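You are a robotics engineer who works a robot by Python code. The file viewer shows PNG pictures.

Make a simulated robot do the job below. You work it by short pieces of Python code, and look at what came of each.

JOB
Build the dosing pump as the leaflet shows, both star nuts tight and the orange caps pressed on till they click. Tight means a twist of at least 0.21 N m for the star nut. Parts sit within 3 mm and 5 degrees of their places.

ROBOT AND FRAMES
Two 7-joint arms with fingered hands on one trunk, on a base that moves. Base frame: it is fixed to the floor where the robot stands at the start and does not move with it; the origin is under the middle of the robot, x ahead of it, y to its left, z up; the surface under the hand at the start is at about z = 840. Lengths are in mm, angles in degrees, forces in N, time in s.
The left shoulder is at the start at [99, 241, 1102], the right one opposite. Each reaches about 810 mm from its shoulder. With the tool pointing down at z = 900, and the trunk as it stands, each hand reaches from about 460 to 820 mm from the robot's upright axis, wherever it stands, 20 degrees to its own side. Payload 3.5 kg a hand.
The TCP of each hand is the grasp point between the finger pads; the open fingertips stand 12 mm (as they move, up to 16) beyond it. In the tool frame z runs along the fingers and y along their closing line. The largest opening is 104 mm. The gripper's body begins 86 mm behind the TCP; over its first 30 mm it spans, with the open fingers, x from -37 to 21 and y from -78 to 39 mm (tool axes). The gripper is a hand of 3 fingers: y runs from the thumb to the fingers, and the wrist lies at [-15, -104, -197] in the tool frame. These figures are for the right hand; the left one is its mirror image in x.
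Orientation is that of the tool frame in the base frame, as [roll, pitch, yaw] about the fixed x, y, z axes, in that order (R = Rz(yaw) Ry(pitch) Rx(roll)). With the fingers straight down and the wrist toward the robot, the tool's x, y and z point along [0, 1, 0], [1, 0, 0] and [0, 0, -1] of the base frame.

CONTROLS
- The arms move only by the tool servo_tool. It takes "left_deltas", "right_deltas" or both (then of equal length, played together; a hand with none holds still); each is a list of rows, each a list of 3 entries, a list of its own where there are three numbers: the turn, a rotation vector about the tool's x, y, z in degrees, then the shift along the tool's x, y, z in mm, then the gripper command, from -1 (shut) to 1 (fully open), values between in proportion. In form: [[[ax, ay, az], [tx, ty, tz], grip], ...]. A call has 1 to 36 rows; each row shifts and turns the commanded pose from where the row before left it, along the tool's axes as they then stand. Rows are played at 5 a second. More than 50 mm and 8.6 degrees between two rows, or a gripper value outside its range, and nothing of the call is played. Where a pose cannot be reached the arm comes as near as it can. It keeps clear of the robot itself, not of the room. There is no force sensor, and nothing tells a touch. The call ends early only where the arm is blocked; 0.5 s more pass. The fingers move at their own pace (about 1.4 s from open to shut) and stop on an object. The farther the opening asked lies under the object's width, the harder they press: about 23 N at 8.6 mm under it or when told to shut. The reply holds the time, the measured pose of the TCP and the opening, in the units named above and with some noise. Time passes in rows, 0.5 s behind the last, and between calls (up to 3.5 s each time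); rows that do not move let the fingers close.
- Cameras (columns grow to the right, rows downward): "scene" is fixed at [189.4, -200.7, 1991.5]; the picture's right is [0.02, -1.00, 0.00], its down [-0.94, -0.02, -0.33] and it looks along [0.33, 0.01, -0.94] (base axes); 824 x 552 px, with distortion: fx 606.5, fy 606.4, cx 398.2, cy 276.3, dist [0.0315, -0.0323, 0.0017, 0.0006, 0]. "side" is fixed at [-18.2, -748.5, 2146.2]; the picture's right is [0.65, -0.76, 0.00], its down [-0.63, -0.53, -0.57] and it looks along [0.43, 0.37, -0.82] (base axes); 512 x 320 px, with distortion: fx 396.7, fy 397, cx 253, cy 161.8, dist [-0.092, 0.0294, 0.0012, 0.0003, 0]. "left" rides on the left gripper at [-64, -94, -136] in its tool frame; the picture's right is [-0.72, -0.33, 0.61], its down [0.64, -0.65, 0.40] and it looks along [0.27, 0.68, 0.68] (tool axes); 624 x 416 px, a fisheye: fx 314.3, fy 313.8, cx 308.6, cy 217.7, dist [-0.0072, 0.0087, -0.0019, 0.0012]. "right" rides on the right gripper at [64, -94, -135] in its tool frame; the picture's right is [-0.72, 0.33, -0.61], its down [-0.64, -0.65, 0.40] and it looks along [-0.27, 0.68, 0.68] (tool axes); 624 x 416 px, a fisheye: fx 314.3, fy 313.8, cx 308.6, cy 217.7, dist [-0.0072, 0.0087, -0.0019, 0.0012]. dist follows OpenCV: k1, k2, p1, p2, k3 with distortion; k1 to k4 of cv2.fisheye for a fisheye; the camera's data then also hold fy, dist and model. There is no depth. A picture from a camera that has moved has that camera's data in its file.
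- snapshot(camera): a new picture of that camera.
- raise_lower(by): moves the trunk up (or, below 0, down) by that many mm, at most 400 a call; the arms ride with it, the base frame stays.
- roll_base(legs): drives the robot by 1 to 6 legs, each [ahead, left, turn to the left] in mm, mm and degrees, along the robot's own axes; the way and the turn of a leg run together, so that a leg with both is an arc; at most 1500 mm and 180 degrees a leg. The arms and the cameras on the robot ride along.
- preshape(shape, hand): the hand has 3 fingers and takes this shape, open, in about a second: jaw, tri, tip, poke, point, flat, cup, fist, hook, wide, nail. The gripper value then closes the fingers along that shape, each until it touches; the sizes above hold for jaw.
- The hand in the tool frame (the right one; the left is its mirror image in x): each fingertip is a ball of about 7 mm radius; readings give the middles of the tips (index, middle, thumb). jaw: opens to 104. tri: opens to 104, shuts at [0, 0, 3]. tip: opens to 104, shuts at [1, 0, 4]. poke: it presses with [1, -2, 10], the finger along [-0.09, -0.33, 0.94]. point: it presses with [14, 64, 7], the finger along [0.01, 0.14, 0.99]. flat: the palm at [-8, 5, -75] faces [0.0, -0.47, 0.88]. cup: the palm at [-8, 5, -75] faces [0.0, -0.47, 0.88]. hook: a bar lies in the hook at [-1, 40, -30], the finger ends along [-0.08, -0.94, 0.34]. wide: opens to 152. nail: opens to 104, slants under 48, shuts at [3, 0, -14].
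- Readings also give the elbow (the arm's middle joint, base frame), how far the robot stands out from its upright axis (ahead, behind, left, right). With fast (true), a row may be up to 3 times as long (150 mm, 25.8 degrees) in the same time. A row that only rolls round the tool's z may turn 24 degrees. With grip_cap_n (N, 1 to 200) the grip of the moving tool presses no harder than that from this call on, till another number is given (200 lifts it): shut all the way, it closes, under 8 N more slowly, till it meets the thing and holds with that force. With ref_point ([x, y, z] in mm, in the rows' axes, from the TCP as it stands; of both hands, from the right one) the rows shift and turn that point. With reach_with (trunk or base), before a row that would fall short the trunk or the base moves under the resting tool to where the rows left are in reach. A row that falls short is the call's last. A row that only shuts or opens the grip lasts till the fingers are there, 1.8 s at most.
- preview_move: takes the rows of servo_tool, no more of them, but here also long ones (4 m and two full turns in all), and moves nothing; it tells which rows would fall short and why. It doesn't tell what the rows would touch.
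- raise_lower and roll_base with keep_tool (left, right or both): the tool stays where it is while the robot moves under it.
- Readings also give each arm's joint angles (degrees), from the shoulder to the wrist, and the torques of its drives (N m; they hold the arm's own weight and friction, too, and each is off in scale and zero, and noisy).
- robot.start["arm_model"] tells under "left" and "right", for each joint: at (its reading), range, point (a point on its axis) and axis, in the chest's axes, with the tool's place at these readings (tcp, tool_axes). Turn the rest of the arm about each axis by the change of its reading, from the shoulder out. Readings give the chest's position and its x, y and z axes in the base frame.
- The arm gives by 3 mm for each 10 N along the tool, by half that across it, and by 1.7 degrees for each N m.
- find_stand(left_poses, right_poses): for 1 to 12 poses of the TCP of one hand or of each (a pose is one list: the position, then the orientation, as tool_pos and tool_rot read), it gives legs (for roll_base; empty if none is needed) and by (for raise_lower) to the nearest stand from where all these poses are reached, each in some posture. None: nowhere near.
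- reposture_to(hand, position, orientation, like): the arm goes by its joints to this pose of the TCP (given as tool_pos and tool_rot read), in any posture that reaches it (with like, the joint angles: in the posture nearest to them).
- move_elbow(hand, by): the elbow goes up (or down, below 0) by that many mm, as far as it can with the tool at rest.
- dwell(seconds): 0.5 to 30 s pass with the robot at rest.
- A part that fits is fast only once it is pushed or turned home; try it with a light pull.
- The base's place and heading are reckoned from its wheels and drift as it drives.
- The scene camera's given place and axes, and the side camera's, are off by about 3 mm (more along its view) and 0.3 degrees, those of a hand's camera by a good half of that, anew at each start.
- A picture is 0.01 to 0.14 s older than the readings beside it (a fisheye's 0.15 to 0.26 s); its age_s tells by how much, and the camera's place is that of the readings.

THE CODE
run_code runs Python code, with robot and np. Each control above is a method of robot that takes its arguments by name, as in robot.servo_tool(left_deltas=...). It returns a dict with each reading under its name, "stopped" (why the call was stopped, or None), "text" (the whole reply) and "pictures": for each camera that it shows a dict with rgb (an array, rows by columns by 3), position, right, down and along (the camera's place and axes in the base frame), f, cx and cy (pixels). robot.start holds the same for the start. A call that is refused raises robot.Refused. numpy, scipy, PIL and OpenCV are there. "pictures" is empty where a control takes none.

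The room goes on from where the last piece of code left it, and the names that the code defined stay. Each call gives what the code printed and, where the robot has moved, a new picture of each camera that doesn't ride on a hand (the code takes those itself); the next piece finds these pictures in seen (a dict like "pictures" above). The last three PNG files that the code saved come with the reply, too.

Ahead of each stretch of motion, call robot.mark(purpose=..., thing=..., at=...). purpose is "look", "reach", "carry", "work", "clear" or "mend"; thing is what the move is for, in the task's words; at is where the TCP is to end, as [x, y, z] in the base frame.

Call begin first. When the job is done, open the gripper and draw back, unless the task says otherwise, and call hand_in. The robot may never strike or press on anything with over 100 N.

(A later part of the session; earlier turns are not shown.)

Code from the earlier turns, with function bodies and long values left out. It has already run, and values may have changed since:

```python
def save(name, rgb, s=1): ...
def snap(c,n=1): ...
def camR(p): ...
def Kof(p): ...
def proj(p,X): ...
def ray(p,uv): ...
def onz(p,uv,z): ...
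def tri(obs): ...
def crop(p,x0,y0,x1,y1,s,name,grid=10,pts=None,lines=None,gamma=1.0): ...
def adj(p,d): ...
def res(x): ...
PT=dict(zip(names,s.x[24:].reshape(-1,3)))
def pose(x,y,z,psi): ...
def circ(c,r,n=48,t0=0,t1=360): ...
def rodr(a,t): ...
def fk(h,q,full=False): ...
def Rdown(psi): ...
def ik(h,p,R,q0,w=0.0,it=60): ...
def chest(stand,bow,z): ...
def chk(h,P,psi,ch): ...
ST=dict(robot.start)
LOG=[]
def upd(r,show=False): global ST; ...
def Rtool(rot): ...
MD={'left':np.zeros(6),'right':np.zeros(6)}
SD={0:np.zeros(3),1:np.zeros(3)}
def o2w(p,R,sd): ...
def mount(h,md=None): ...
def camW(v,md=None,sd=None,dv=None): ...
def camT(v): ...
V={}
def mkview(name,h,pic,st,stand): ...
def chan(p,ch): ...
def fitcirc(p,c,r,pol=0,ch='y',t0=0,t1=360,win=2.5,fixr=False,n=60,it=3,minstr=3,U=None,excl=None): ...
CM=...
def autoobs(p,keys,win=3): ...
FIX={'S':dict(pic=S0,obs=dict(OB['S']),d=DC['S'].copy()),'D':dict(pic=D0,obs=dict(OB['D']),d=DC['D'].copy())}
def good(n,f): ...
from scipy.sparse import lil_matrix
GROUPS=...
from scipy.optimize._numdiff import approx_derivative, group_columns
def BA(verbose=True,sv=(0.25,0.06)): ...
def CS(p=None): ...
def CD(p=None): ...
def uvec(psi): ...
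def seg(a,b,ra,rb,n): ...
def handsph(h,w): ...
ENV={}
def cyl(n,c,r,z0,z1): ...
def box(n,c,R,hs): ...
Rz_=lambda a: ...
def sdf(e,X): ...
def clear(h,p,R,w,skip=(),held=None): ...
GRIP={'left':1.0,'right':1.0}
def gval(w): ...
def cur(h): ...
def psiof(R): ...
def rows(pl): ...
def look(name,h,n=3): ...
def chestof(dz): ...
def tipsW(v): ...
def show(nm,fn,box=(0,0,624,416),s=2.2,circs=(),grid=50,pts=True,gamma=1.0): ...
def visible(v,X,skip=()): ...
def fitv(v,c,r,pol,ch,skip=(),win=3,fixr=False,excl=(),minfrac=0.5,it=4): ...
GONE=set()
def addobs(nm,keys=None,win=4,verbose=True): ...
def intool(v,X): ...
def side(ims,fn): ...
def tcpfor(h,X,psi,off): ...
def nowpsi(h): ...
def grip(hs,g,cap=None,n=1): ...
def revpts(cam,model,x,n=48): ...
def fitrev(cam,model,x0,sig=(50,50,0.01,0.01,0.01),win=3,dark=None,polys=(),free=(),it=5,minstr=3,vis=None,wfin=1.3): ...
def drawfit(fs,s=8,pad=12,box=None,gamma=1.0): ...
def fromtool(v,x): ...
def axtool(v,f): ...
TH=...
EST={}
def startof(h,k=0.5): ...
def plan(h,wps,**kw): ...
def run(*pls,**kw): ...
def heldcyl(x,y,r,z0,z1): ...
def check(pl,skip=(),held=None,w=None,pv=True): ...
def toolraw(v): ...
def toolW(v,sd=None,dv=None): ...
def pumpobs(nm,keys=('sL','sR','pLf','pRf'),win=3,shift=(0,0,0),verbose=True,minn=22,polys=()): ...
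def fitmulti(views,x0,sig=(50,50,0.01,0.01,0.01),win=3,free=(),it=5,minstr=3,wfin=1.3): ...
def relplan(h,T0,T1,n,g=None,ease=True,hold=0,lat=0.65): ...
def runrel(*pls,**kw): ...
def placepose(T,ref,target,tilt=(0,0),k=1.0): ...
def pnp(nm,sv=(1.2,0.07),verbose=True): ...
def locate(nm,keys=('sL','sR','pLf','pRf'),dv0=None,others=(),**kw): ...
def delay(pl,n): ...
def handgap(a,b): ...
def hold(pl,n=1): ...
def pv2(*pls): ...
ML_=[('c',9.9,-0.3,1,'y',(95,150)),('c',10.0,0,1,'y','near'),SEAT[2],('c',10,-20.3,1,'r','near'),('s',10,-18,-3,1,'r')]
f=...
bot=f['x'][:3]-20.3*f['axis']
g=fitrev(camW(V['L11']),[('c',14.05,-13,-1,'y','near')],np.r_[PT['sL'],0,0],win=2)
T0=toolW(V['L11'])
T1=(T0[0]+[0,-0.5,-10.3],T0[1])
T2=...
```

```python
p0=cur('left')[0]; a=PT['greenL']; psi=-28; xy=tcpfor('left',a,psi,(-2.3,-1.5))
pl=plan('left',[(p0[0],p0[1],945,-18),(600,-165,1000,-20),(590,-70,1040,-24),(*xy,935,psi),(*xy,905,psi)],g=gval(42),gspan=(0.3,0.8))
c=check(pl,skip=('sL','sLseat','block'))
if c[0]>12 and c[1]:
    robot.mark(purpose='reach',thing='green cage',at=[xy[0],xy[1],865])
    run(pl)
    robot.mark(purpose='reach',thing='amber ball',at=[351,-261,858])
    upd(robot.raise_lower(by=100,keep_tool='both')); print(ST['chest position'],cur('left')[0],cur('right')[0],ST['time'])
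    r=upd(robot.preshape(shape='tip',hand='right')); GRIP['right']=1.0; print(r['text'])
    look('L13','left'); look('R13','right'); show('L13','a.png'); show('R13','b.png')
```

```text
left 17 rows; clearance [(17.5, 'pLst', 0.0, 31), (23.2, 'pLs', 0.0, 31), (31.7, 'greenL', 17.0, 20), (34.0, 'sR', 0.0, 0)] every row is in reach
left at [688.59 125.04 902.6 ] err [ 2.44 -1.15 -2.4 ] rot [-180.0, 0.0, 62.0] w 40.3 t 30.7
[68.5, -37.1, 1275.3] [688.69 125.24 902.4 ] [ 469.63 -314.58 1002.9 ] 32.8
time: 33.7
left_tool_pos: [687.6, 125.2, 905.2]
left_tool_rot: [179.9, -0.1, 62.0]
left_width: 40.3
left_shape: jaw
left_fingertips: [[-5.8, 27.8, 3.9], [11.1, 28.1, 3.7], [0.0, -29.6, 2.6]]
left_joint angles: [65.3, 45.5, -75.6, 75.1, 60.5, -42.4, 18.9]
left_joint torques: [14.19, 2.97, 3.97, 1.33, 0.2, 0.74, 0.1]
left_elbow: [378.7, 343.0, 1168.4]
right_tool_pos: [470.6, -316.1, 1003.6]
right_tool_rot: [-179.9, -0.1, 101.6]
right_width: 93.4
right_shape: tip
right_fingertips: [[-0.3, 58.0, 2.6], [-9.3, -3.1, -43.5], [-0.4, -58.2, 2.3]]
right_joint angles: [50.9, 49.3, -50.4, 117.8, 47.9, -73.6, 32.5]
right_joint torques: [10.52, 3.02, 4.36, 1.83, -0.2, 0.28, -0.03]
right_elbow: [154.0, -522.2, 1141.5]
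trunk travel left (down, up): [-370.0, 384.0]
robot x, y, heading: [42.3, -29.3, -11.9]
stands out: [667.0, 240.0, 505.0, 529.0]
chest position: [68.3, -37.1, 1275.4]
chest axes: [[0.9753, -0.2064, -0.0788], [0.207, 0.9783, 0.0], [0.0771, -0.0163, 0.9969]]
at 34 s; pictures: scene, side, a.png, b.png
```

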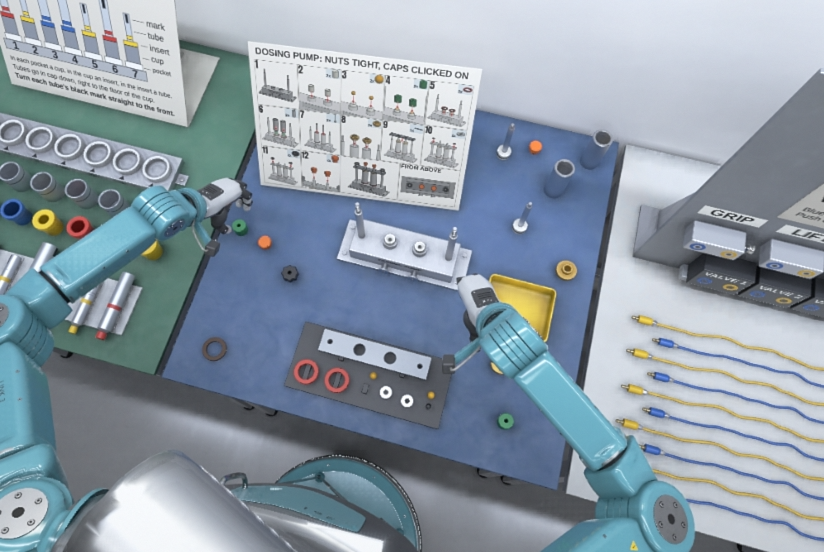

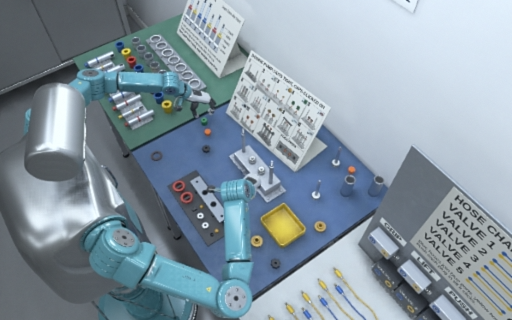

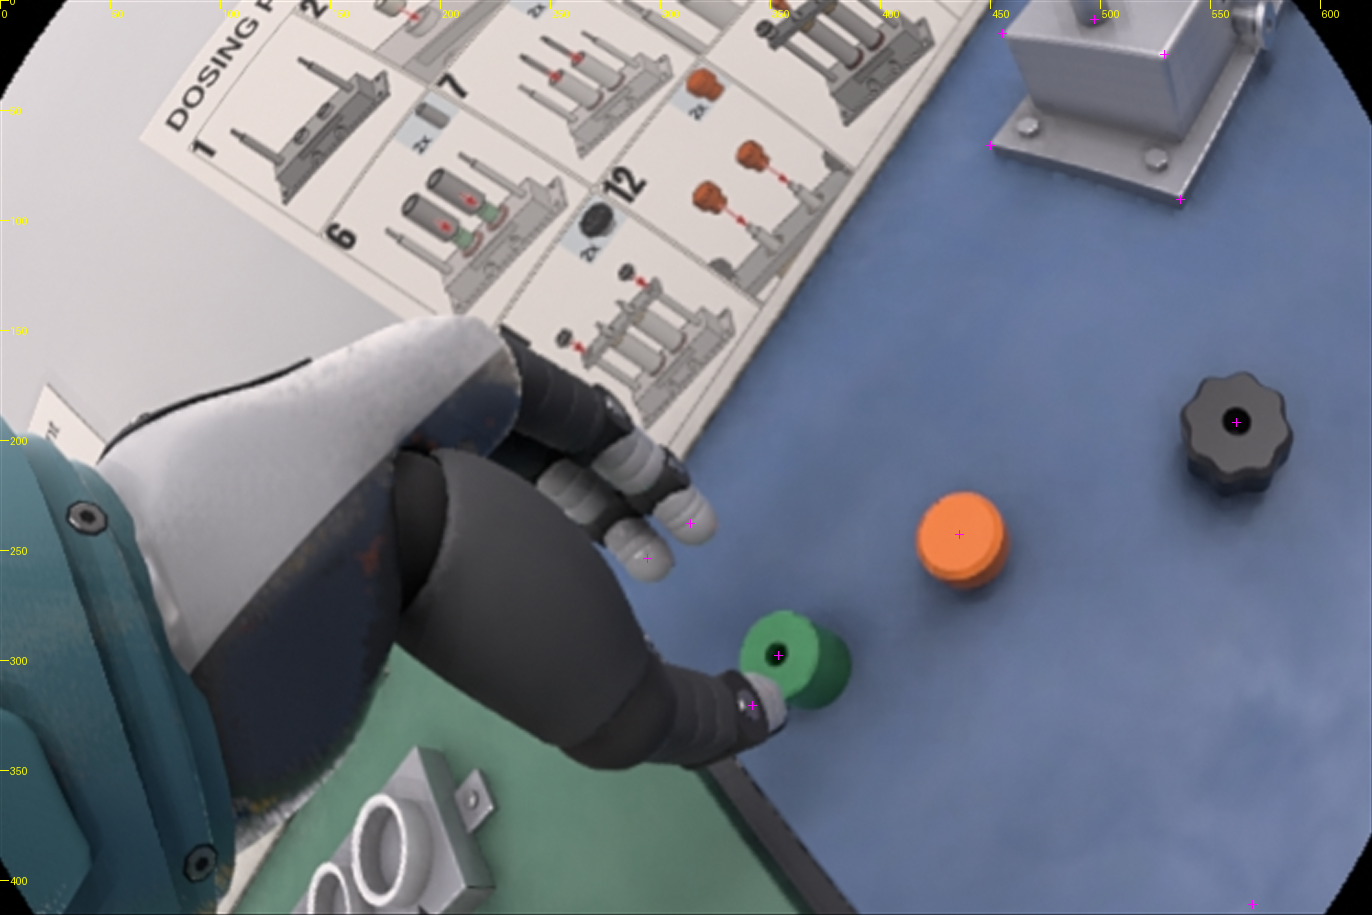

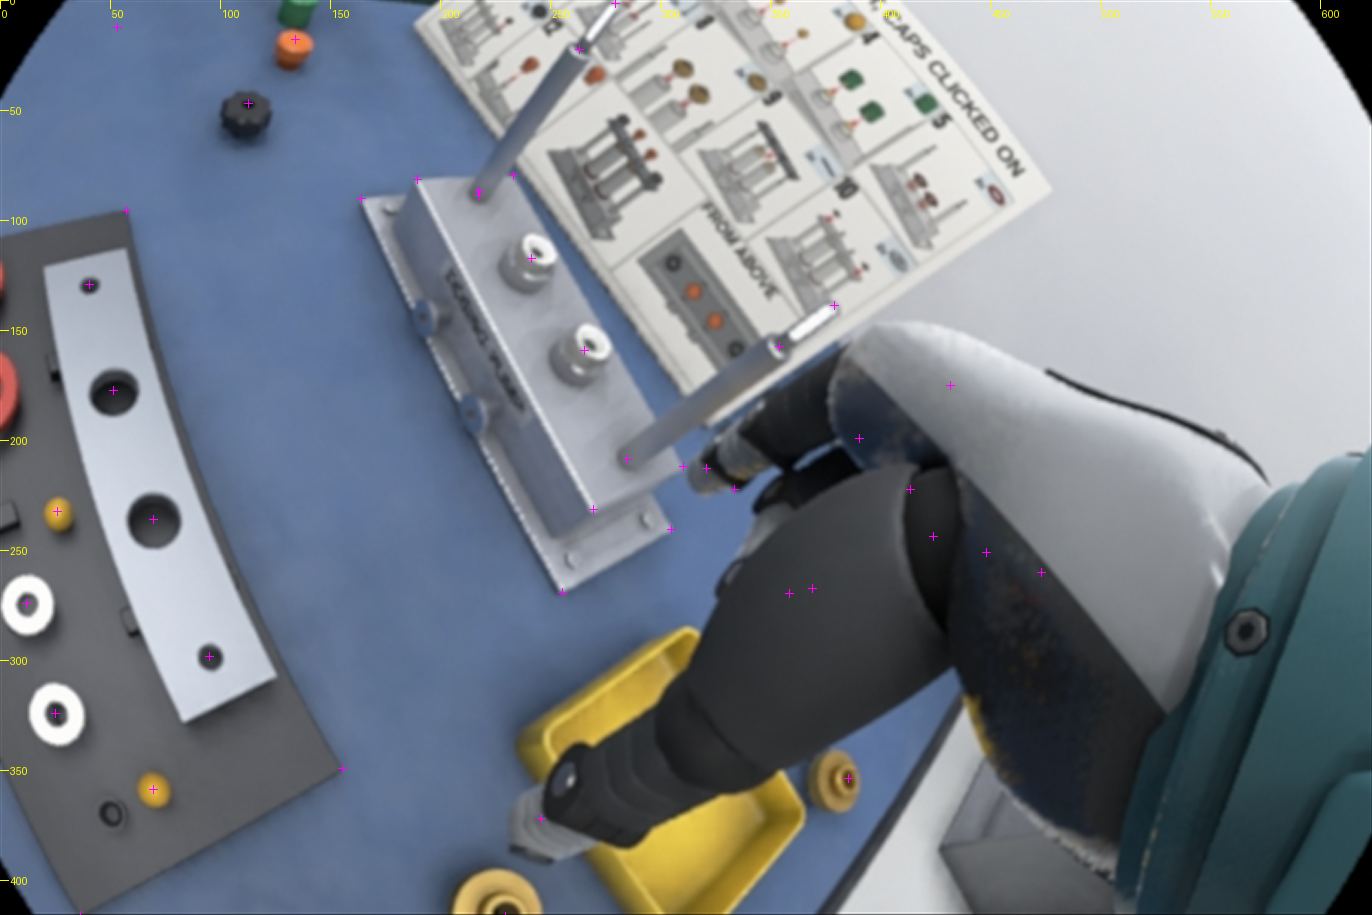

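```python
for k in ('R3','L3','R4b','L4b','R6b'): V[k]['loose']=4
for k in ('R7','R8','L9','R9','L11'): V[k]['obs']={}
import re
def BA(verbose=True,sv=(0.6,0.06)):
    vs=[k for k in V if V[k]['obs']]; sts=sorted({V[k]['stand'] for k in vs}-{0})
    cnt={}
    for o in [V[k]['obs'] for k in vs]+[FIX[k]['obs'] for k in FIX]:
        for n in o: cnt[n]=cnt.get(n,0)+1
    nm=[n for n in cnt if cnt[n]>1]; ni={n:i for i,n in enumerate(nm)}
    G=np.array([(ni[a],ni[b]) for a,b in GROUPS if a in ni and b in ni])
    x0=np.r_[FIX['S']['d'],FIX['D']['d'],MD['left'],MD['right'],np.ravel([SD[s] for s in sts]),np.ravel([V[k]['dv'] if V[k].get('dv') is not None else np.zeros(6) for k in vs]),np.ravel([PT[n] for n in nm])]
    o_s=24; o_v=o_s+3*len(sts); o_p=o_v+6*len(vs)
    blocks=[]
    for i,k in enumerate('SD'):
        ns=[n for n in FIX[k]['obs'] if n in ni]; blocks.append(('f',k,i,[ni[n] for n in ns],np.array([FIX[k]['obs'][n] for n in ns]),ns))
    for i,k in enumerate(vs):
        ns=[n for n in V[k]['obs'] if n in ni]; blocks.append(('v',k,i,[ni[n] for n in ns],np.array([V[k]['obs'][n] for n in ns]).reshape(-1,2),ns))
    def camof(x,b):
        if b[0]=='f': return adj(FIX[b[1]]['pic'],x[6*b[2]:6*b[2]+6])
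        v=V[b[1]]; md=x[12:18] if v['hand']=='left' else x[18:24]
        sd=np.zeros(3) if v['stand']==0 else x[o_s+3*sts.index(v['stand']):][:3]
        return camW(v,md,sd,x[o_v+6*b[2]:][:6])
    sig=np.r_[np.tile([3,3,5,.3,.3,.3],2),np.tile([1.5,1.5,1.5,.25,.25,.25],2),np.tile([10,10,1.5],len(sts)),np.ravel([[sv[0]]*2+[sv[0]*V[k].get('loose',1)]+[sv[1]]*3 for k in vs])]
    def f(x):
        X=x[o_p:].reshape(-1,3)
        return np.concatenate([((proj(camof(x,b),X[b[3]])-b[4])/0.2).ravel() for b in blocks if len(b[3])]+[x[:o_p]/sig,(X[G[:,0],2]-X[G[:,1],2])/0.15])
    M=len(f(x0)); Sp=lil_matrix((M,len(x0)),dtype=int); r0=0
    for b in blocks:
        n=2*len(b[3])
        if b[0]=='f': Sp[r0:r0+n,6*b[2]:6*b[2]+6]=1
        else:
            v=V[b[1]]; a=12 if v['hand']=='left' else 18; Sp[r0:r0+n,a:a+6]=1; Sp[r0:r0+n,o_v+6*b[2]:o_v+6*b[2]+6]=1
            if v['stand']: a=o_s+3*sts.index(v['stand']); Sp[r0:r0+n,a:a+3]=1
        for j,i in enumerate(b[3]): Sp[r0+2*j:r0+2*j+2,o_p+3*i:o_p+3*i+3]=1
        r0+=n
    for i in range(o_p): Sp[r0+i,i]=1
    for i,(a,b) in enumerate(G): Sp[r0+o_p+i,o_p+3*a+2]=1; Sp[r0+o_p+i,o_p+3*b+2]=1
    Sp=Sp.tocsr(); gr=group_columns(Sp); x=x0.copy()
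    for it in range(10):
        r=f(x); J=approx_derivative(f,x,method='2-point',abs_step=1e-4,sparsity=(Sp,gr)).toarray()
        w=np.ones(M); w[:r0]=1/np.sqrt(1+(r[:r0]/1.5)**2) if it>1 else 1
        H=(J*w[:,None]**2).T@J; dx=-np.linalg.solve(H+1e-9*np.eye(len(x)),(J*w[:,None]**2).T@r); x+=dx
        if it>3 and np.abs(dx).max()<0.02: break
    sdv=np.sqrt(np.diag(np.linalg.inv(H+1e-9*np.eye(len(x)))))
    FIX['S']['d']=x[:6];FIX['D']['d']=x[6:12];MD['left']=x[12:18];MD['right']=x[18:24]
    for i,s_ in enumerate(sts): SD[s_]=x[o_s+3*i:][:3]
    for i,k in enumerate(vs): V[k]['dv']=x[o_v+6*i:][:6]
    for n in nm: PT[n]=x[o_p+3*ni[n]:][:3]
    if verbose:
        print('ML',x[12:18],'+-',sdv[12:15],'MR',x[18:24],'+-',sdv[18:21],'SD',{s_:SD[s_] for s_ in sts})
        for b in blocks:
            if not len(b[3]): continue
            e=proj(camof(x,b),x[o_p:].reshape(-1,3)[b[3]])-b[4]; en=np.linalg.norm(e,axis=1)
            if verbose==2 and (b[0]=='f' or b[2]<len(vs)-3): continue
            print(b[1],len(en),'rms',round(float(np.sqrt((en**2).mean())),2),V[b[1]]['dv'] if b[0]=='v' else '',[(b[5][j],round(float(en[j]),1)) for j in np.where(en>0.6)[0]])
def fitball(cam,c,r=5.9,ch='r',pol=1,**kw):
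    d=cam['position']-np.array(c); d/=np.linalg.norm(d); ax=np.cross([0,0,1],d); rv=np.degrees(ax/np.linalg.norm(ax)*np.arccos(d[2]))
    return fitmulti([dict(cam=cam,model=[('c',r,0,pol,ch,'all')],**{k:kw.pop(k) for k in ('dark','polys','minstr') if k in kw})],np.r_[c,rv[:2]],**kw)
def ballobs(nm,n,**kw):
    c=camW(V[nm]); f=fitball(c,PT[n],free=[(0,'r')],**kw); V[nm]['obs'][n]=tuple(proj(c,f['x'][:3])[0]); print('  ',nm,n,f['x'][:3]-PT[n],f['ex'],f['rms'],f['n']); return f
for k in ('ball1','ball2'): CM.pop(k)
locate('R13',('pLf','pRf'),others=('b1','b2','b3','b4','w1','w2','nutL','gl1')); ballobs('R13','ball1'); ballobs('R13','ball2')
V['R13']['obs']['m4']=(155.8,349.3)
locate('L13',('pLf',),others=('capL','nutL'))
f=fitv('L13',PT['greenL'],3.5,-1,'G',skip=('greenL',)); V['L13']['obs']['greenL']=tuple(f['uv']); print(f['r'],f['c']-PT['greenL'])
BA(2)
for n in ('ball1','ball2','m1','m3','m4','w1','sL','greenL','capL'): print(n,PT[n])
a=PT['ball2']; psi=56
pr=plan('right',[(a[0]+15,a[1]-7,930,52),(a[0],a[1],905,psi),(a[0],a[1],885,psi)],g=gval(26),slow=(10,10))
c=check(pr,skip=('table',))
if c[0]>8 and c[1]:
    run(hold(pr,2)); look('R14','right'); print(ST['right_fingertips'],ST['right_joint angles']); show('R14','a.png')
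```

```text
R13 dv [-0.07 -0.07  0.29  0.06  0.01 -0.05] {'pLf': 0.09, 'pRf': 0.13, 'b1': 0.05, 'b2': 0.07, 'b3': 0.07, 'b4': 0.1, 'w1': 0.06, 'w2': 0.04, 'nutL': 0.15} sd [0.19 0.16 0.27]
   R13 ball1 [ 0.08 -0.56 -0.  ] [0.06] 0.1 [48]
   R13 ball2 [ 0.05 -0.01  0.  ] [0.12] 0.05 [48]
L13 dv [ 0.02 -0.31 -0.97  0.03 -0.01 -0.01] {'pLf': 0.1, 'capL': 0.18, 'nutL': 0.17} sd [0.16 0.15 0.32]
3.712593755508232 [ 0.42 -0.31  0.  ]
ML [ 0.78 -1.05  0.58 -0.01  0.04 -0.02] +- [0.67 0.67 1.05] MR [-3.06  1.89 -0.84 -0.03 -0.09 -0.12] +- [0.66 0.65 1.04] SD {1: array([-0.45,  0.45,  0.07])}
R10 9 rms 0.03 [ 0.44  0.07  0.1   0.01 -0.   -0.04] []
L13 4 rms 0.1 [-0.04 -0.09 -0.25 -0.    0.    0.02] []
R13 12 rms 0.08 [-0.01 -0.18  0.65  0.03 -0.01 -0.03] []
ball1 [ 387.35 -152.57  854.  ]
ball2 [ 352.73 -260.59  854.  ]
m1 [492.48 -17.12 844.97]
m3 [ 293.42 -274.58  847.46]
m4 [ 417.31 -305.8   850.23]
w1 [ 356.11 -176.83  858.23]
sL [ 642.28 -178.79  903.59]
greenL [685.85 128.74 865.18]
capL [652.16  74.67 862.13]
right 12 rows; clearance [(9.1, 'bridge', 12.0, 10), (17.7, 'ball2', 12.0, 0), (23.0, 'w2', 12.0, 0), (67.1, 'pRst', 0.0, 15)] every row is in reach
right at [ 352.83 -261.55  886.6 ] err [ 0.1  -0.96  1.6 ] rot [-179.8, -0.1, 145.9] w 27.1 t 37.2
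[[1.0, 18.9, 2.7], [-8.6, -4.2, -48.8], [0.4, -19.1, 1.9]] [35.6, 56.8, -60.1, 120.3, 62.7, -49.6, -14.7]
at 37 s; pictures: scene, side, a.png
```

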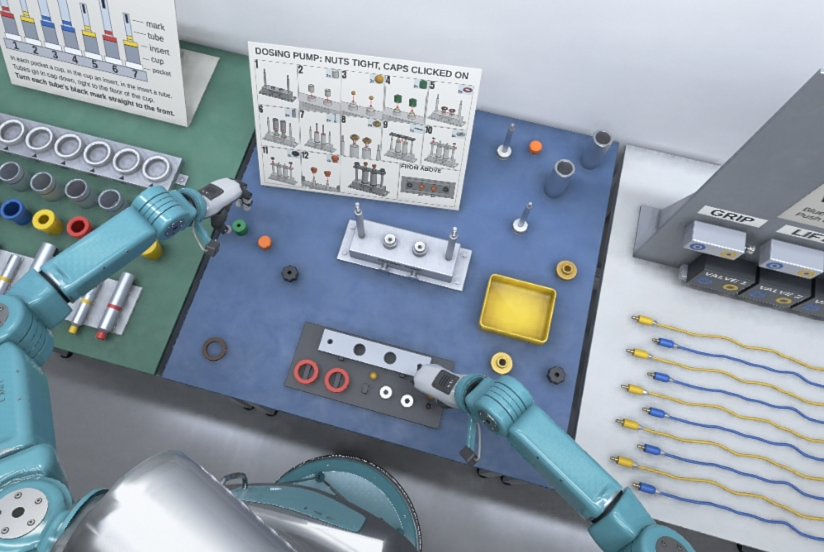

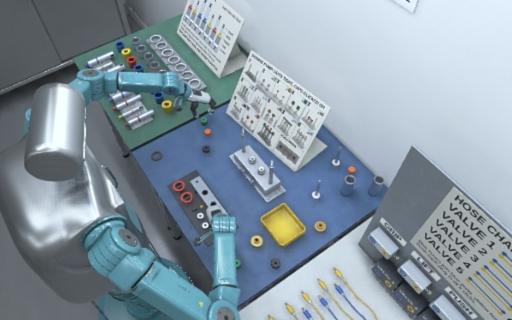

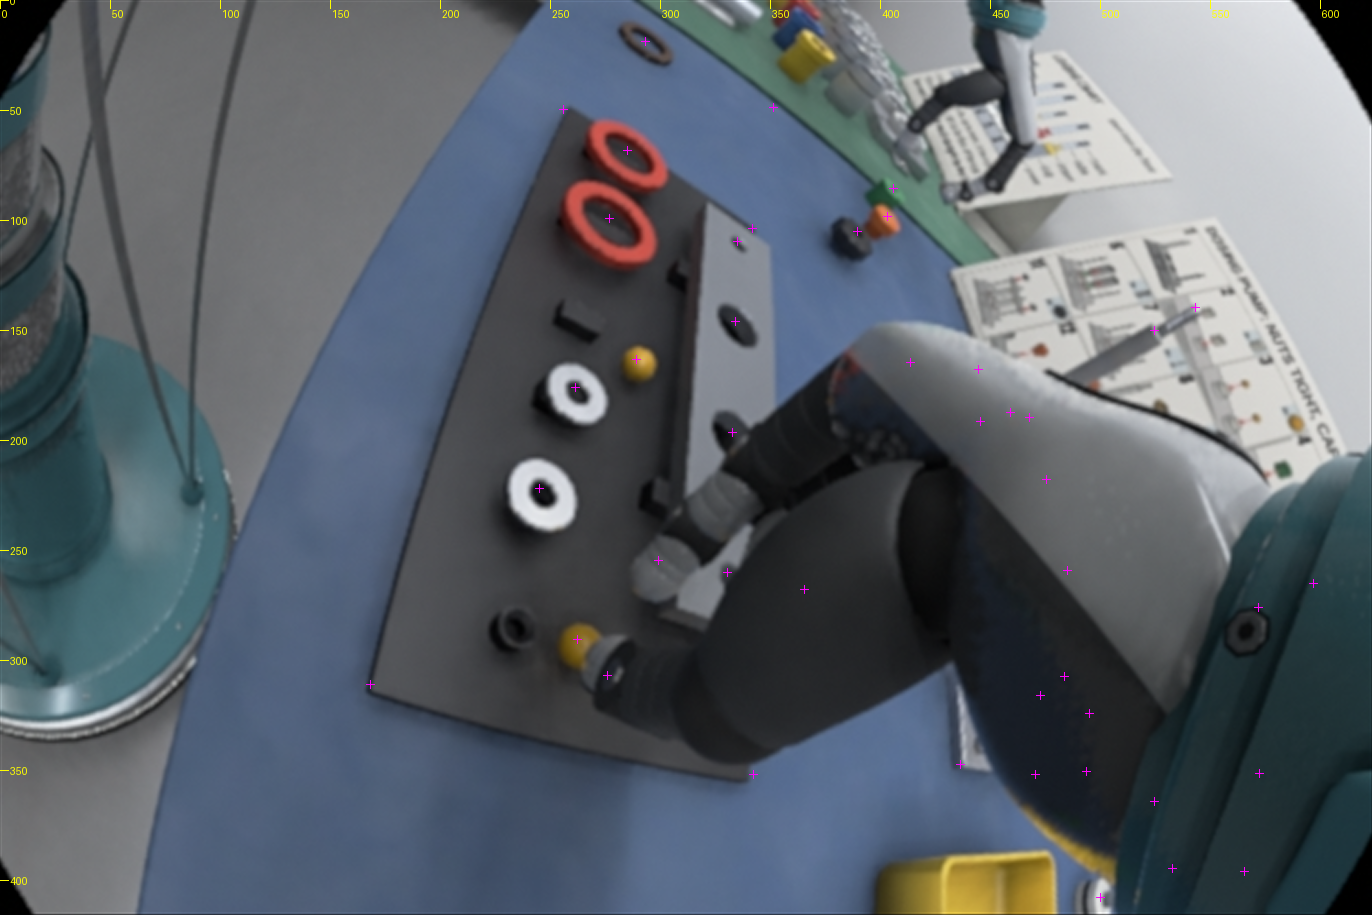

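```python
V['R14']['dv']=np.array([0,0,1.,0,0,0])
addobs('R14',['w1','w2','ring2','b2'],win=4)
ballobs('R14','ball1',win=4); f=ballobs('R14','ball2',win=4,polys=[[(266,298),(272,289),(290,285),(290,320),(266,320)]])
pnp('R14'); addobs('R14',['w1','w2','ring2','b2'],win=2); f=ballobs('R14','ball2',win=2,polys=[[(266,298),(272,289),(290,285),(290,320),(266,320)]])
BA(2)
for n in ('ball1','ball2','w1','ring1','b1'): print(n,PT[n])
print(intool('R14',PT['ball2']))
side([show('R14',None,(210,235,330,335),7,grid=10),crop(V['R14']['pic'],225,115,345,250,5,None,gamma=0.6)],'a.png')
```

```text
R14 w1 [1.9 1.4] [ 1.55 -0.85] r 11.43 0.1 60 
   R14 w2 [2.3 1.9] [ 1.63 -1.12] r 11.44 0.1 60 
   R14 ring2 [1.9 0. ] [2.24 1.11] r 23.3 0.13 60 
   R14 b2 [1.3 0.9] [ 1.56 -0.53] r 10.76 0.27 60 REJ
   R14 ball1 [ 1.53 -0.72  0.  ] [0.09] 0.1 [48]
   R14 ball2 [ 1.37 -1.58  0.  ] [0.32] 0.05 [32]
R14 dv [-0.51  2.   -0.58 -0.06 -0.01  0.01] {'w1': 0.14, 'w2': 0.29, 'ring2': 0.48, 'ball1': 0.34, 'ball2': 0.13} sd [0.22 0.17 0.34]
   R14 w1 [-0.   0.1] [-0.05 -0.14] r 11.31 0.1 60 
   R14 w2 [0.3 0. ] [0.2  0.01] r 11.33 0.11 60 
   R14 ring2 [ 0.3 -0.4] [0.35 0.75] r 23.04 0.11 60 
   R14 b2 [-0.7  0.1] [-0.98 -0.46] r 10.64 0.25 60 REJ
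   R14 ball2 [-0.09  0.01  0.  ] [0.27] 0.05 [32]
ML [ 0.69 -0.46  0.51 -0.04  0.01 -0.06] +- [0.62 0.62 1.04] MR [-3.18  2.74 -0.81  0.02 -0.1  -0.16] +- [0.53 0.51 1.04] SD {1: array([-0.42,  0.68,  0.06])}
L13 4 rms 0.1 [-0.15  0.01 -0.19 -0.    0.    0.01] []
R13 12 rms 0.08 [-0.01 -0.5   0.72  0.03 -0.01 -0.02] []
R14 5 rms 0.09 [-0.29  0.76 -0.21 -0.01  0.   -0.01] []
ball1 [ 388.13 -152.6   854.05]
ball2 [ 353.65 -260.63  854.05]
w1 [ 356.95 -176.93  858.49]
ring1 [392.98 -26.59 859.96]
b1 [449.23 -68.89 866.15]
[-1.34  0.33 31.84]
at 37 s; pictures: a.png
```

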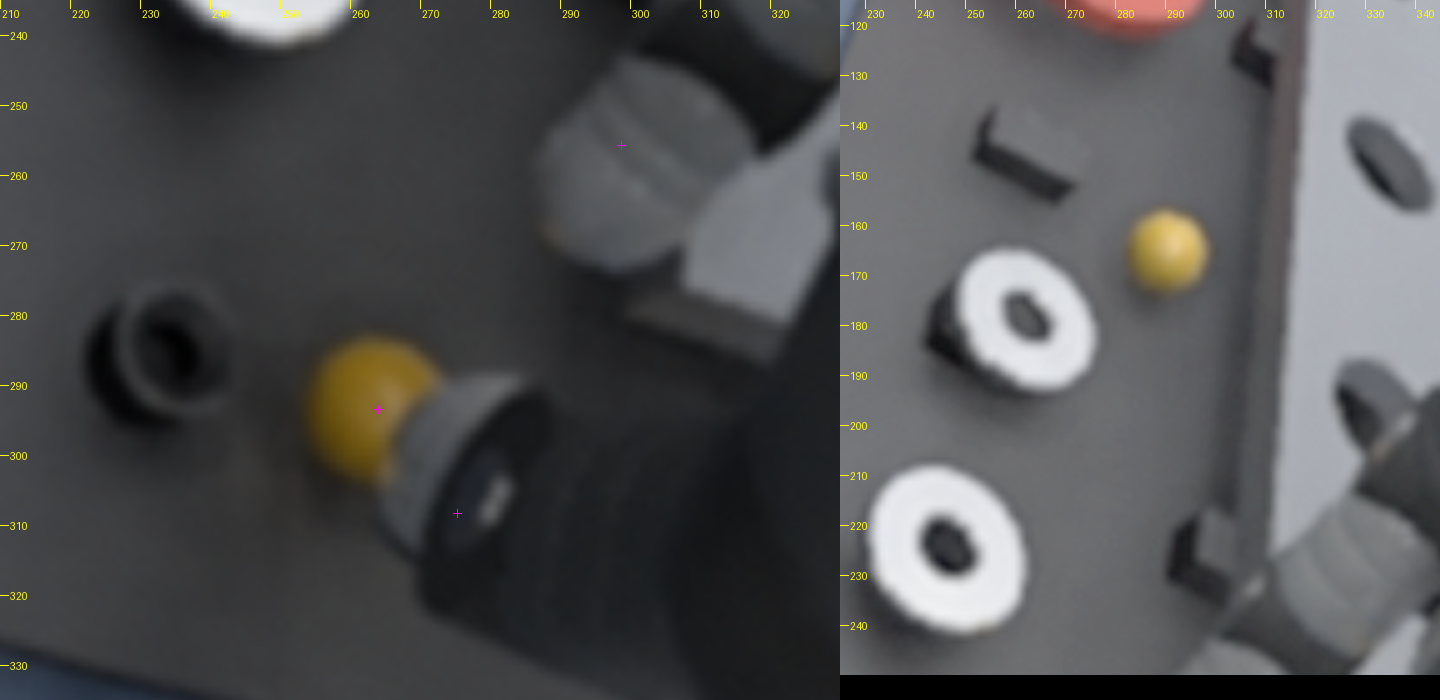

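```python
def tipcrop(nm,s=5):
    v=V[nm]; c=camT(v); L=[]
    for t,r in zip(v['tips'],(7,7,8)):
        d=t-c['position']; d/=np.linalg.norm(d); a=np.cross(d,[0,0,1]); a/=np.linalg.norm(a); b=np.cross(d,a); th=np.linspace(0,2*np.pi,40)[:,None]
        L.append(proj(c,t+r*(a*np.cos(th)+b*np.sin(th))))
    bx=(250,225,340,335) if v['hand']=='right' else (275,220,365,330)
    return crop(c,*bx,s,None,lines=L,gamma=0.7)
side([tipcrop(k) for k in ('R3','R12','R14')],'a.png'); side([tipcrop(k) for k in ('L3','L13','L4b')],'b.png')
```

```text
at 37 s; pictures: a.png, b.png
```

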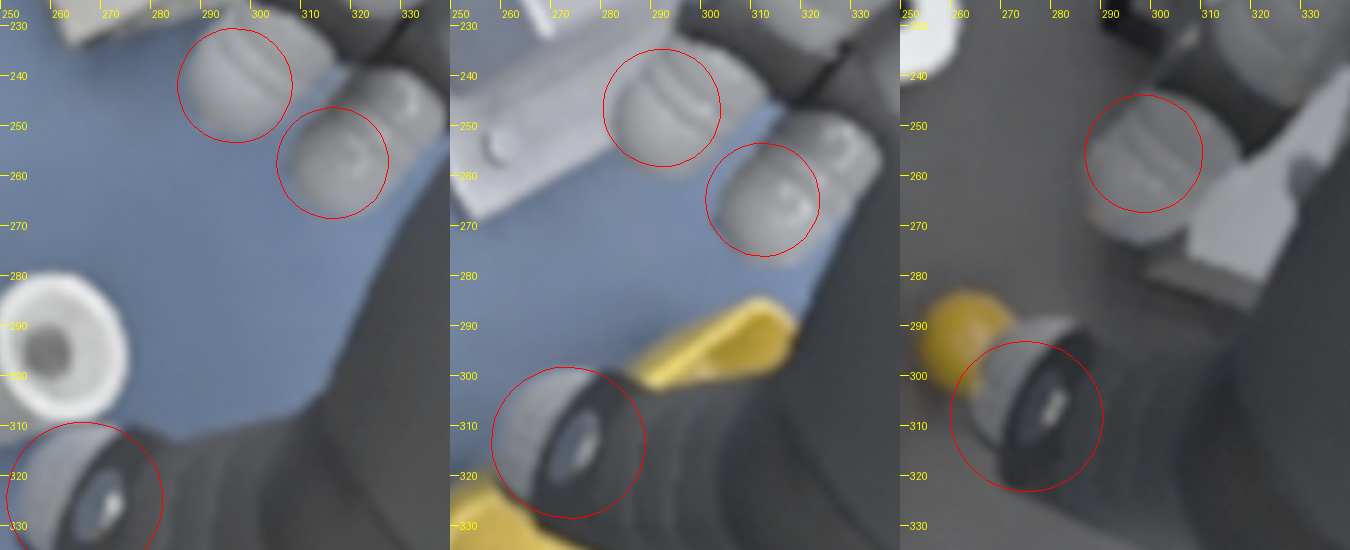

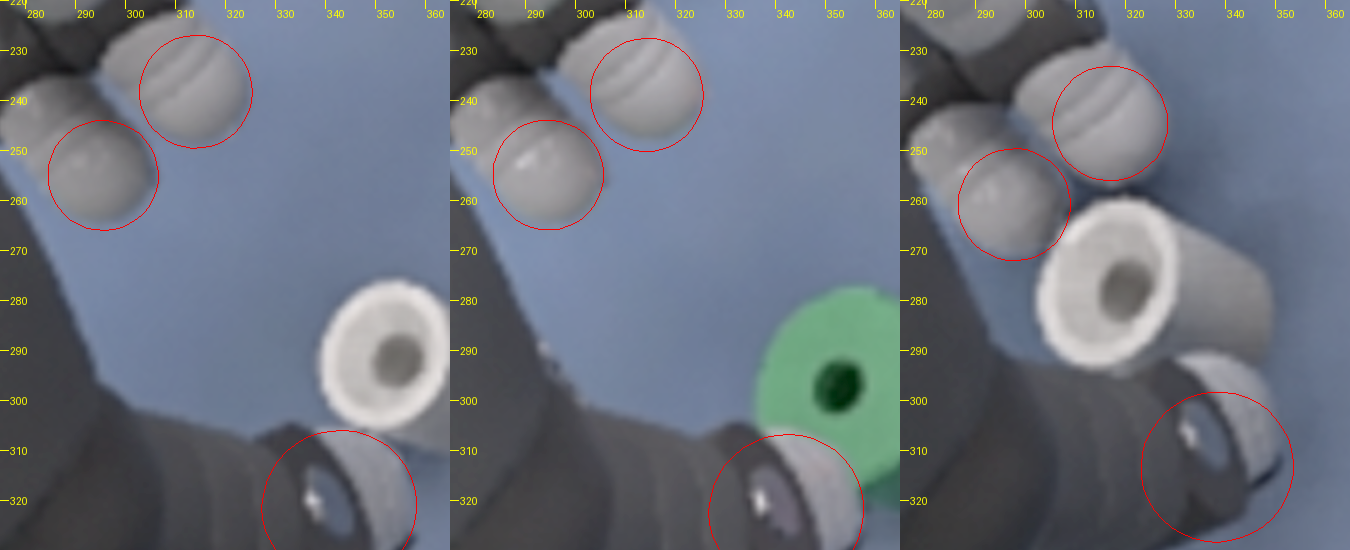

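```python
look('R14b','right'); c=camT(V['R14'])
print(np.abs(V['R14b']['pic']['rgb'].astype(float)-V['R14']['pic']['rgb']).mean())
for uv in [(297.5,262),(277.5,303)]:
    d=ray(c,uv)[0]
    print(uv,[ (c['position']+d*(x-c['position'][0])/d[0]).round(1).tolist() for x in (1,0,-1)],[ (c['position']+d*(z-c['position'][2])/d[2]).round(1).tolist() for z in (3,4,5)])
print([(l['right_width'],l['right_fingertips']) for l in LOG[-3:]])
side([crop(V['R14b']['pic'],240,200,380,350,5,None,gamma=0.55),crop(V['R12']['pic'],240,200,380,350,5,None,gamma=0.7)],'a.png')
crop(V['L13']['pic'],0,0,624,416,2,'b.png') if False else None
```

```text
3.790941146860618
(297.5, 262) [[1.0, 13.0, 0.5], [-0.0, 14.7, 2.7], [-1.0, 16.5, 5.0]] [[-0.1, 14.9, 3.0], [-0.6, 15.7, 4.0], [-1.0, 16.4, 5.0]]
(277.5, 303) [[1.0, -16.2, 1.0], [0.0, -15.0, 3.3], [-1.0, -13.7, 5.6]] [[0.1, -15.1, 3.0], [-0.3, -14.6, 4.0], [-0.8, -14.0, 5.0]]
[(27.1, [[7.0, 21.7, 3.4], [-10.7, 21.6, 4.4], [-0.2, -22.0, 2.3]]), (93.4, [[-0.3, 58.0, 2.6], [-9.3, -3.1, -43.5], [-0.4, -58.2, 2.3]]), (27.1, [[1.0, 18.9, 2.7], [-8.6, -4.2, -48.8], [0.4, -19.1, 1.9]])]
at 37 s; pictures: a.png
```

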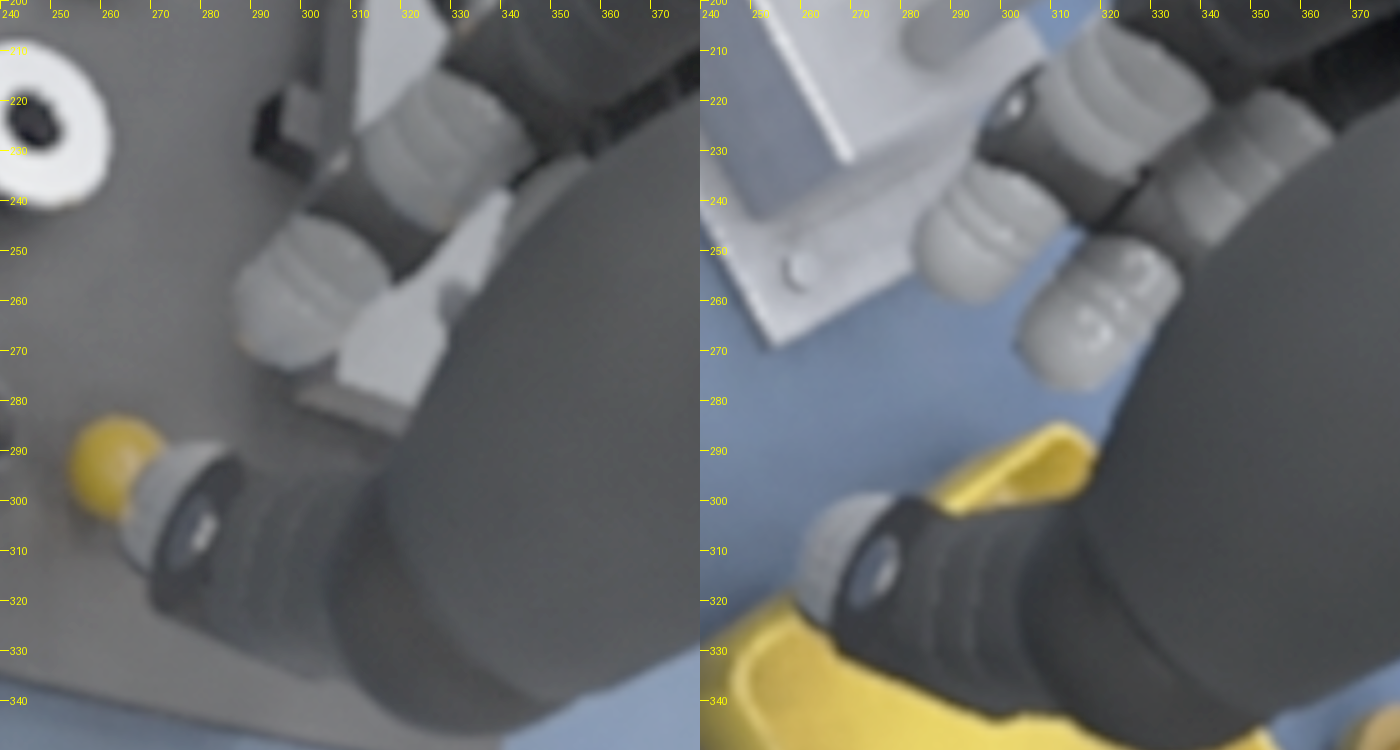

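```python
T0=toolW(V['R14']); Rn=Rdown(psiof(T0[1])); T1=(PT['ball2']-Rn@[0.3,0,3.2],Rn)
runrel(relplan('right',T0,T1,4,g=gval(30),hold=2))
look('R15','right'); print(ST['right_fingertips'])
V['R15']['dv']=V['R14']['dv']; addobs('R15',['w1','w2','ring2'],win=3,verbose=False); ballobs('R15','ball1'); f=ballobs('R15','ball2',win=3,polys=[[(262,300),(270,291),(290,287),(300,320),(262,320)]]); pnp('R15'); print(intool('R15',PT['ball2']))
side([tipcrop('R15',7),drawfit(f['per'][0])],'a.png')
```

```text
right at [ 355.24 -261.27  857.4 ] moved [  2.4   0.  -29.2] asked [  1.41  -0.74 -28.65] rot [-180.0, 0.3, 145.8] w 31.1 t 38.5
[[1.0, 21.5, 3.9], [-8.6, -4.2, -48.8], [-0.2, -22.9, 2.3]]
   R15 ball1 [0.17 0.68 0.  ] [0.19] 0.1 [48]
   R15 ball2 [0.13 0.91 0.  ] [0.2] 0.1 [39]
R15 dv [-0.63 -0.19 -0.08 -0.03 -0.01  0.03] {'w1': 0.1, 'w2': 0.15, 'ring2': 0.12, 'ball1': 0.17, 'ball2': 0.18} sd [0.21 0.16 0.27]
[0.95 0.36 3.74]
at 39 s; pictures: scene, side, a.png
```

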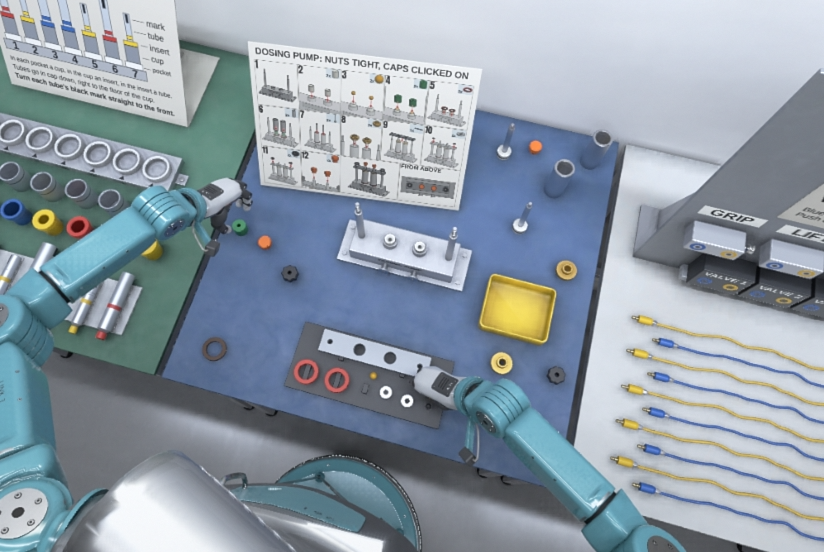

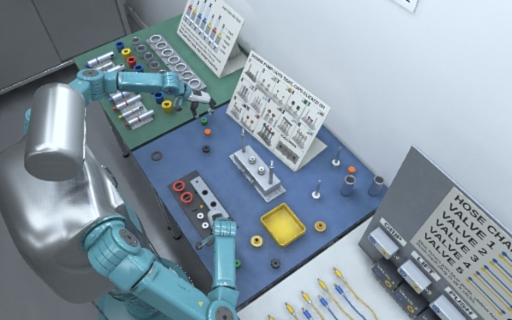

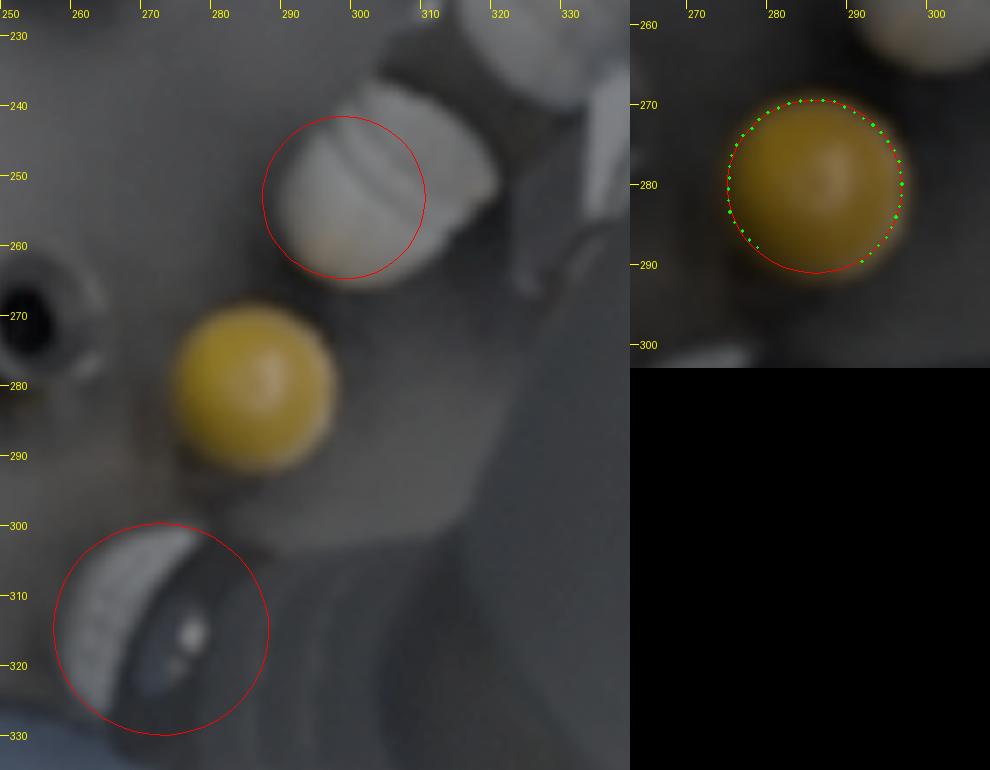

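```python
r=upd(robot.servo_tool(right_deltas=[[[0,0,0],[1.3,0.2,0.3],gval(30)],[[0,0,0],[0,0,0],-1]],grip_cap_n=4)); GRIP['right']=-1
print(ST['right_width'],ST['right_fingertips'],cur('right')[0],ST['time'])
look('R16','right'); tipcrop('R16',7).save('a.png')
```

```text
20.0 [[-0.3, 16.8, 3.8], [-8.6, -4.2, -48.8], [0.5, -17.9, 3.4]] [ 353.34 -261.18  857.1 ] 39.4
at 40 s; pictures: scene, side, a.png
```

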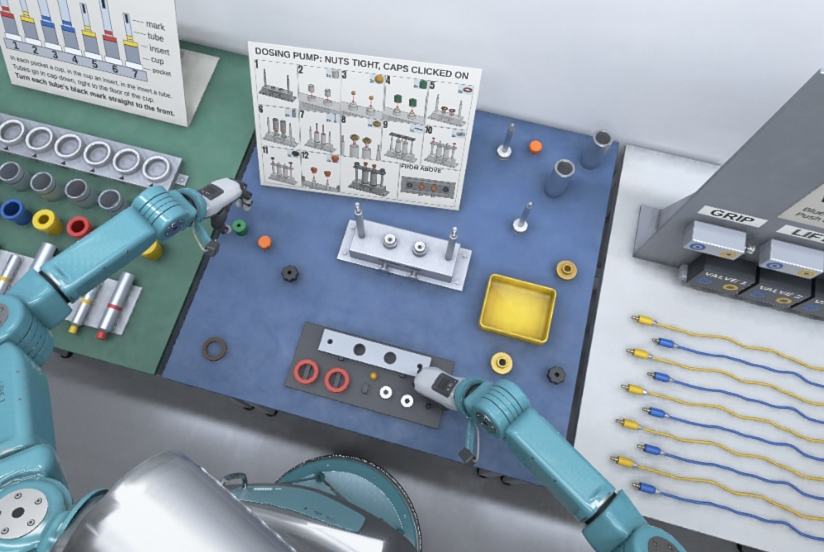

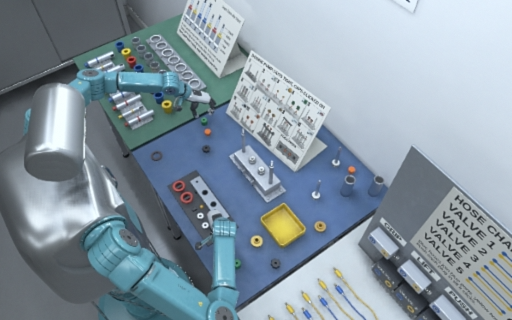

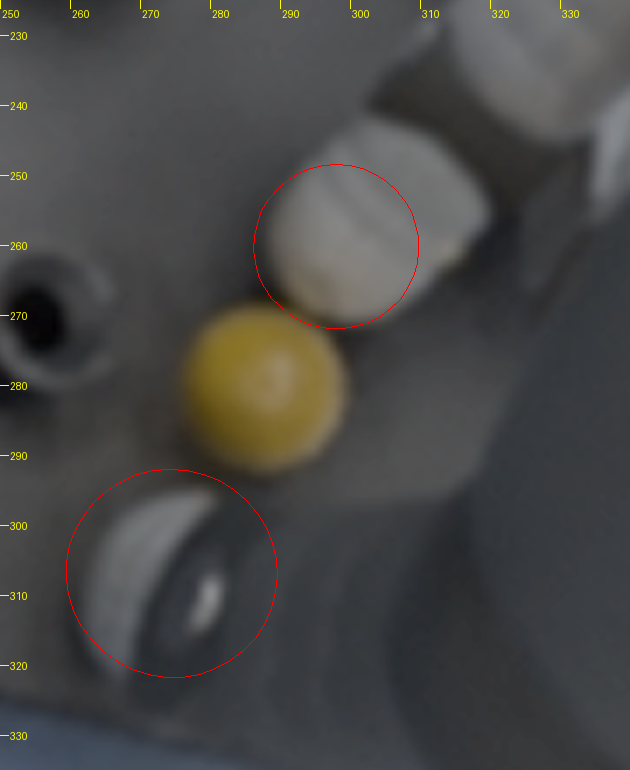

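```python
grip(['right'],-1,n=2)
look('R16','right'); tipcrop('R16',7).save('a.png')
```

```text
right w 10.5 [[1.3, 11.6, 4.3], [-8.5, -3.8, -50.0], [0.6, -11.3, 3.1]] [ 354.74 -260.67  856.5 ] [179.8, 0.3, 145.8] t 40.4
at 40 s; pictures: scene, side, a.png
```

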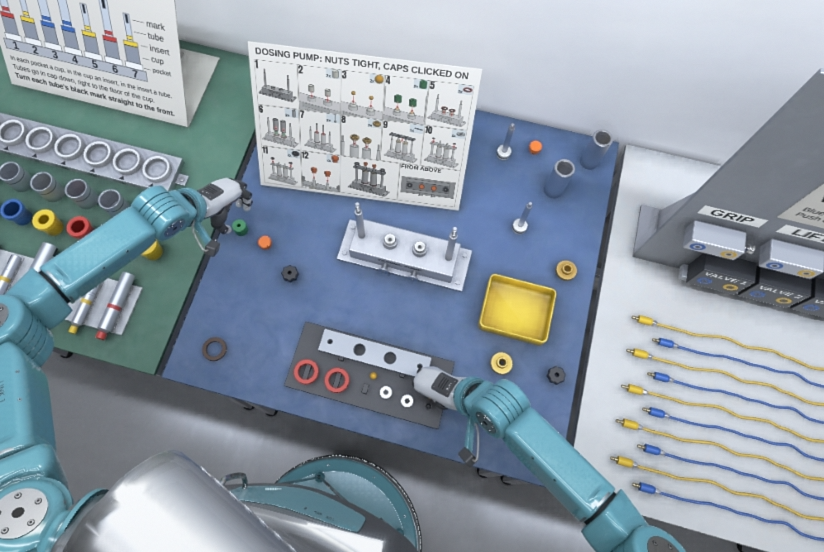

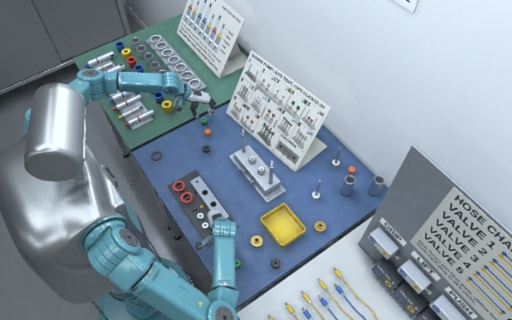

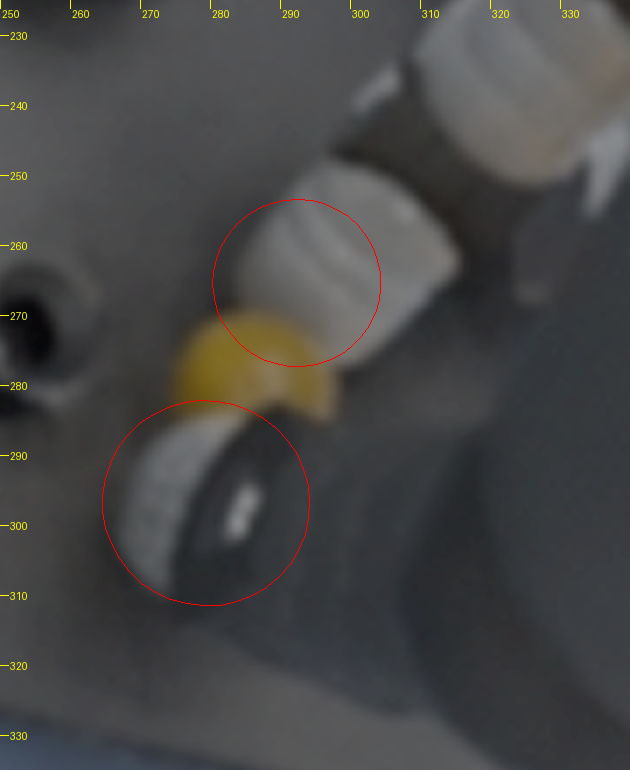

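```python
ENV.pop('ball2'); GONE.add('ball2')
EST['right']=(cur('right')[0],Rdown(55.8))
p0=cur('right')[0]; psi=-10; xy=tcpfor('right',PT['sR'],psi,(1,0))
pr=plan('right',[(p0[0],p0[1],880,55.8),(470,-250,965,25),(590,-240,970,-6),(*xy,950,psi),(*xy,938,psi)],slow=(10,8),vmax=40,acc=11)
c=check(pr,skip=('table','bridge'),w=12)
if c[0]>8 and c[1]:
    robot.mark(purpose='carry',thing='amber ball',at=[xy[0],xy[1],922])
    run(hold(pr,2)); look('R17','right'); print(ST['right_fingertips']); locate('R17',('pLf','pRf'))
    side([show('R17',None,(150,215,340,345),5,grid=10),tipcrop('R17',5)],'a.png')
```

```text
right 18 rows; clearance [(15.0, 'w2', 0.0, 1), (17.7, 'sRseat', 18.0, 20), (19.3, 'pRst', 13.3, 17), (19.7, 'pRs', 13.3, 14)] every row is in reach
right at [ 627.42 -236.79  938.5 ] err [-0.42  0.8   0.5 ] rot [179.7, -0.3, 80.2] w 7.2 t 44.8
[[1.3, 11.6, 4.3], [-9.1, -3.1, -54.9], [1.1, -11.1, 3.8]]
R17 dv [ 0.51 -0.67 -0.31 -0.02  0.    0.02] {'pLf': 0.05, 'pRf': 0.06} sd [0.16 0.15 0.23]
at 45 s; pictures: scene, side, a.png
```

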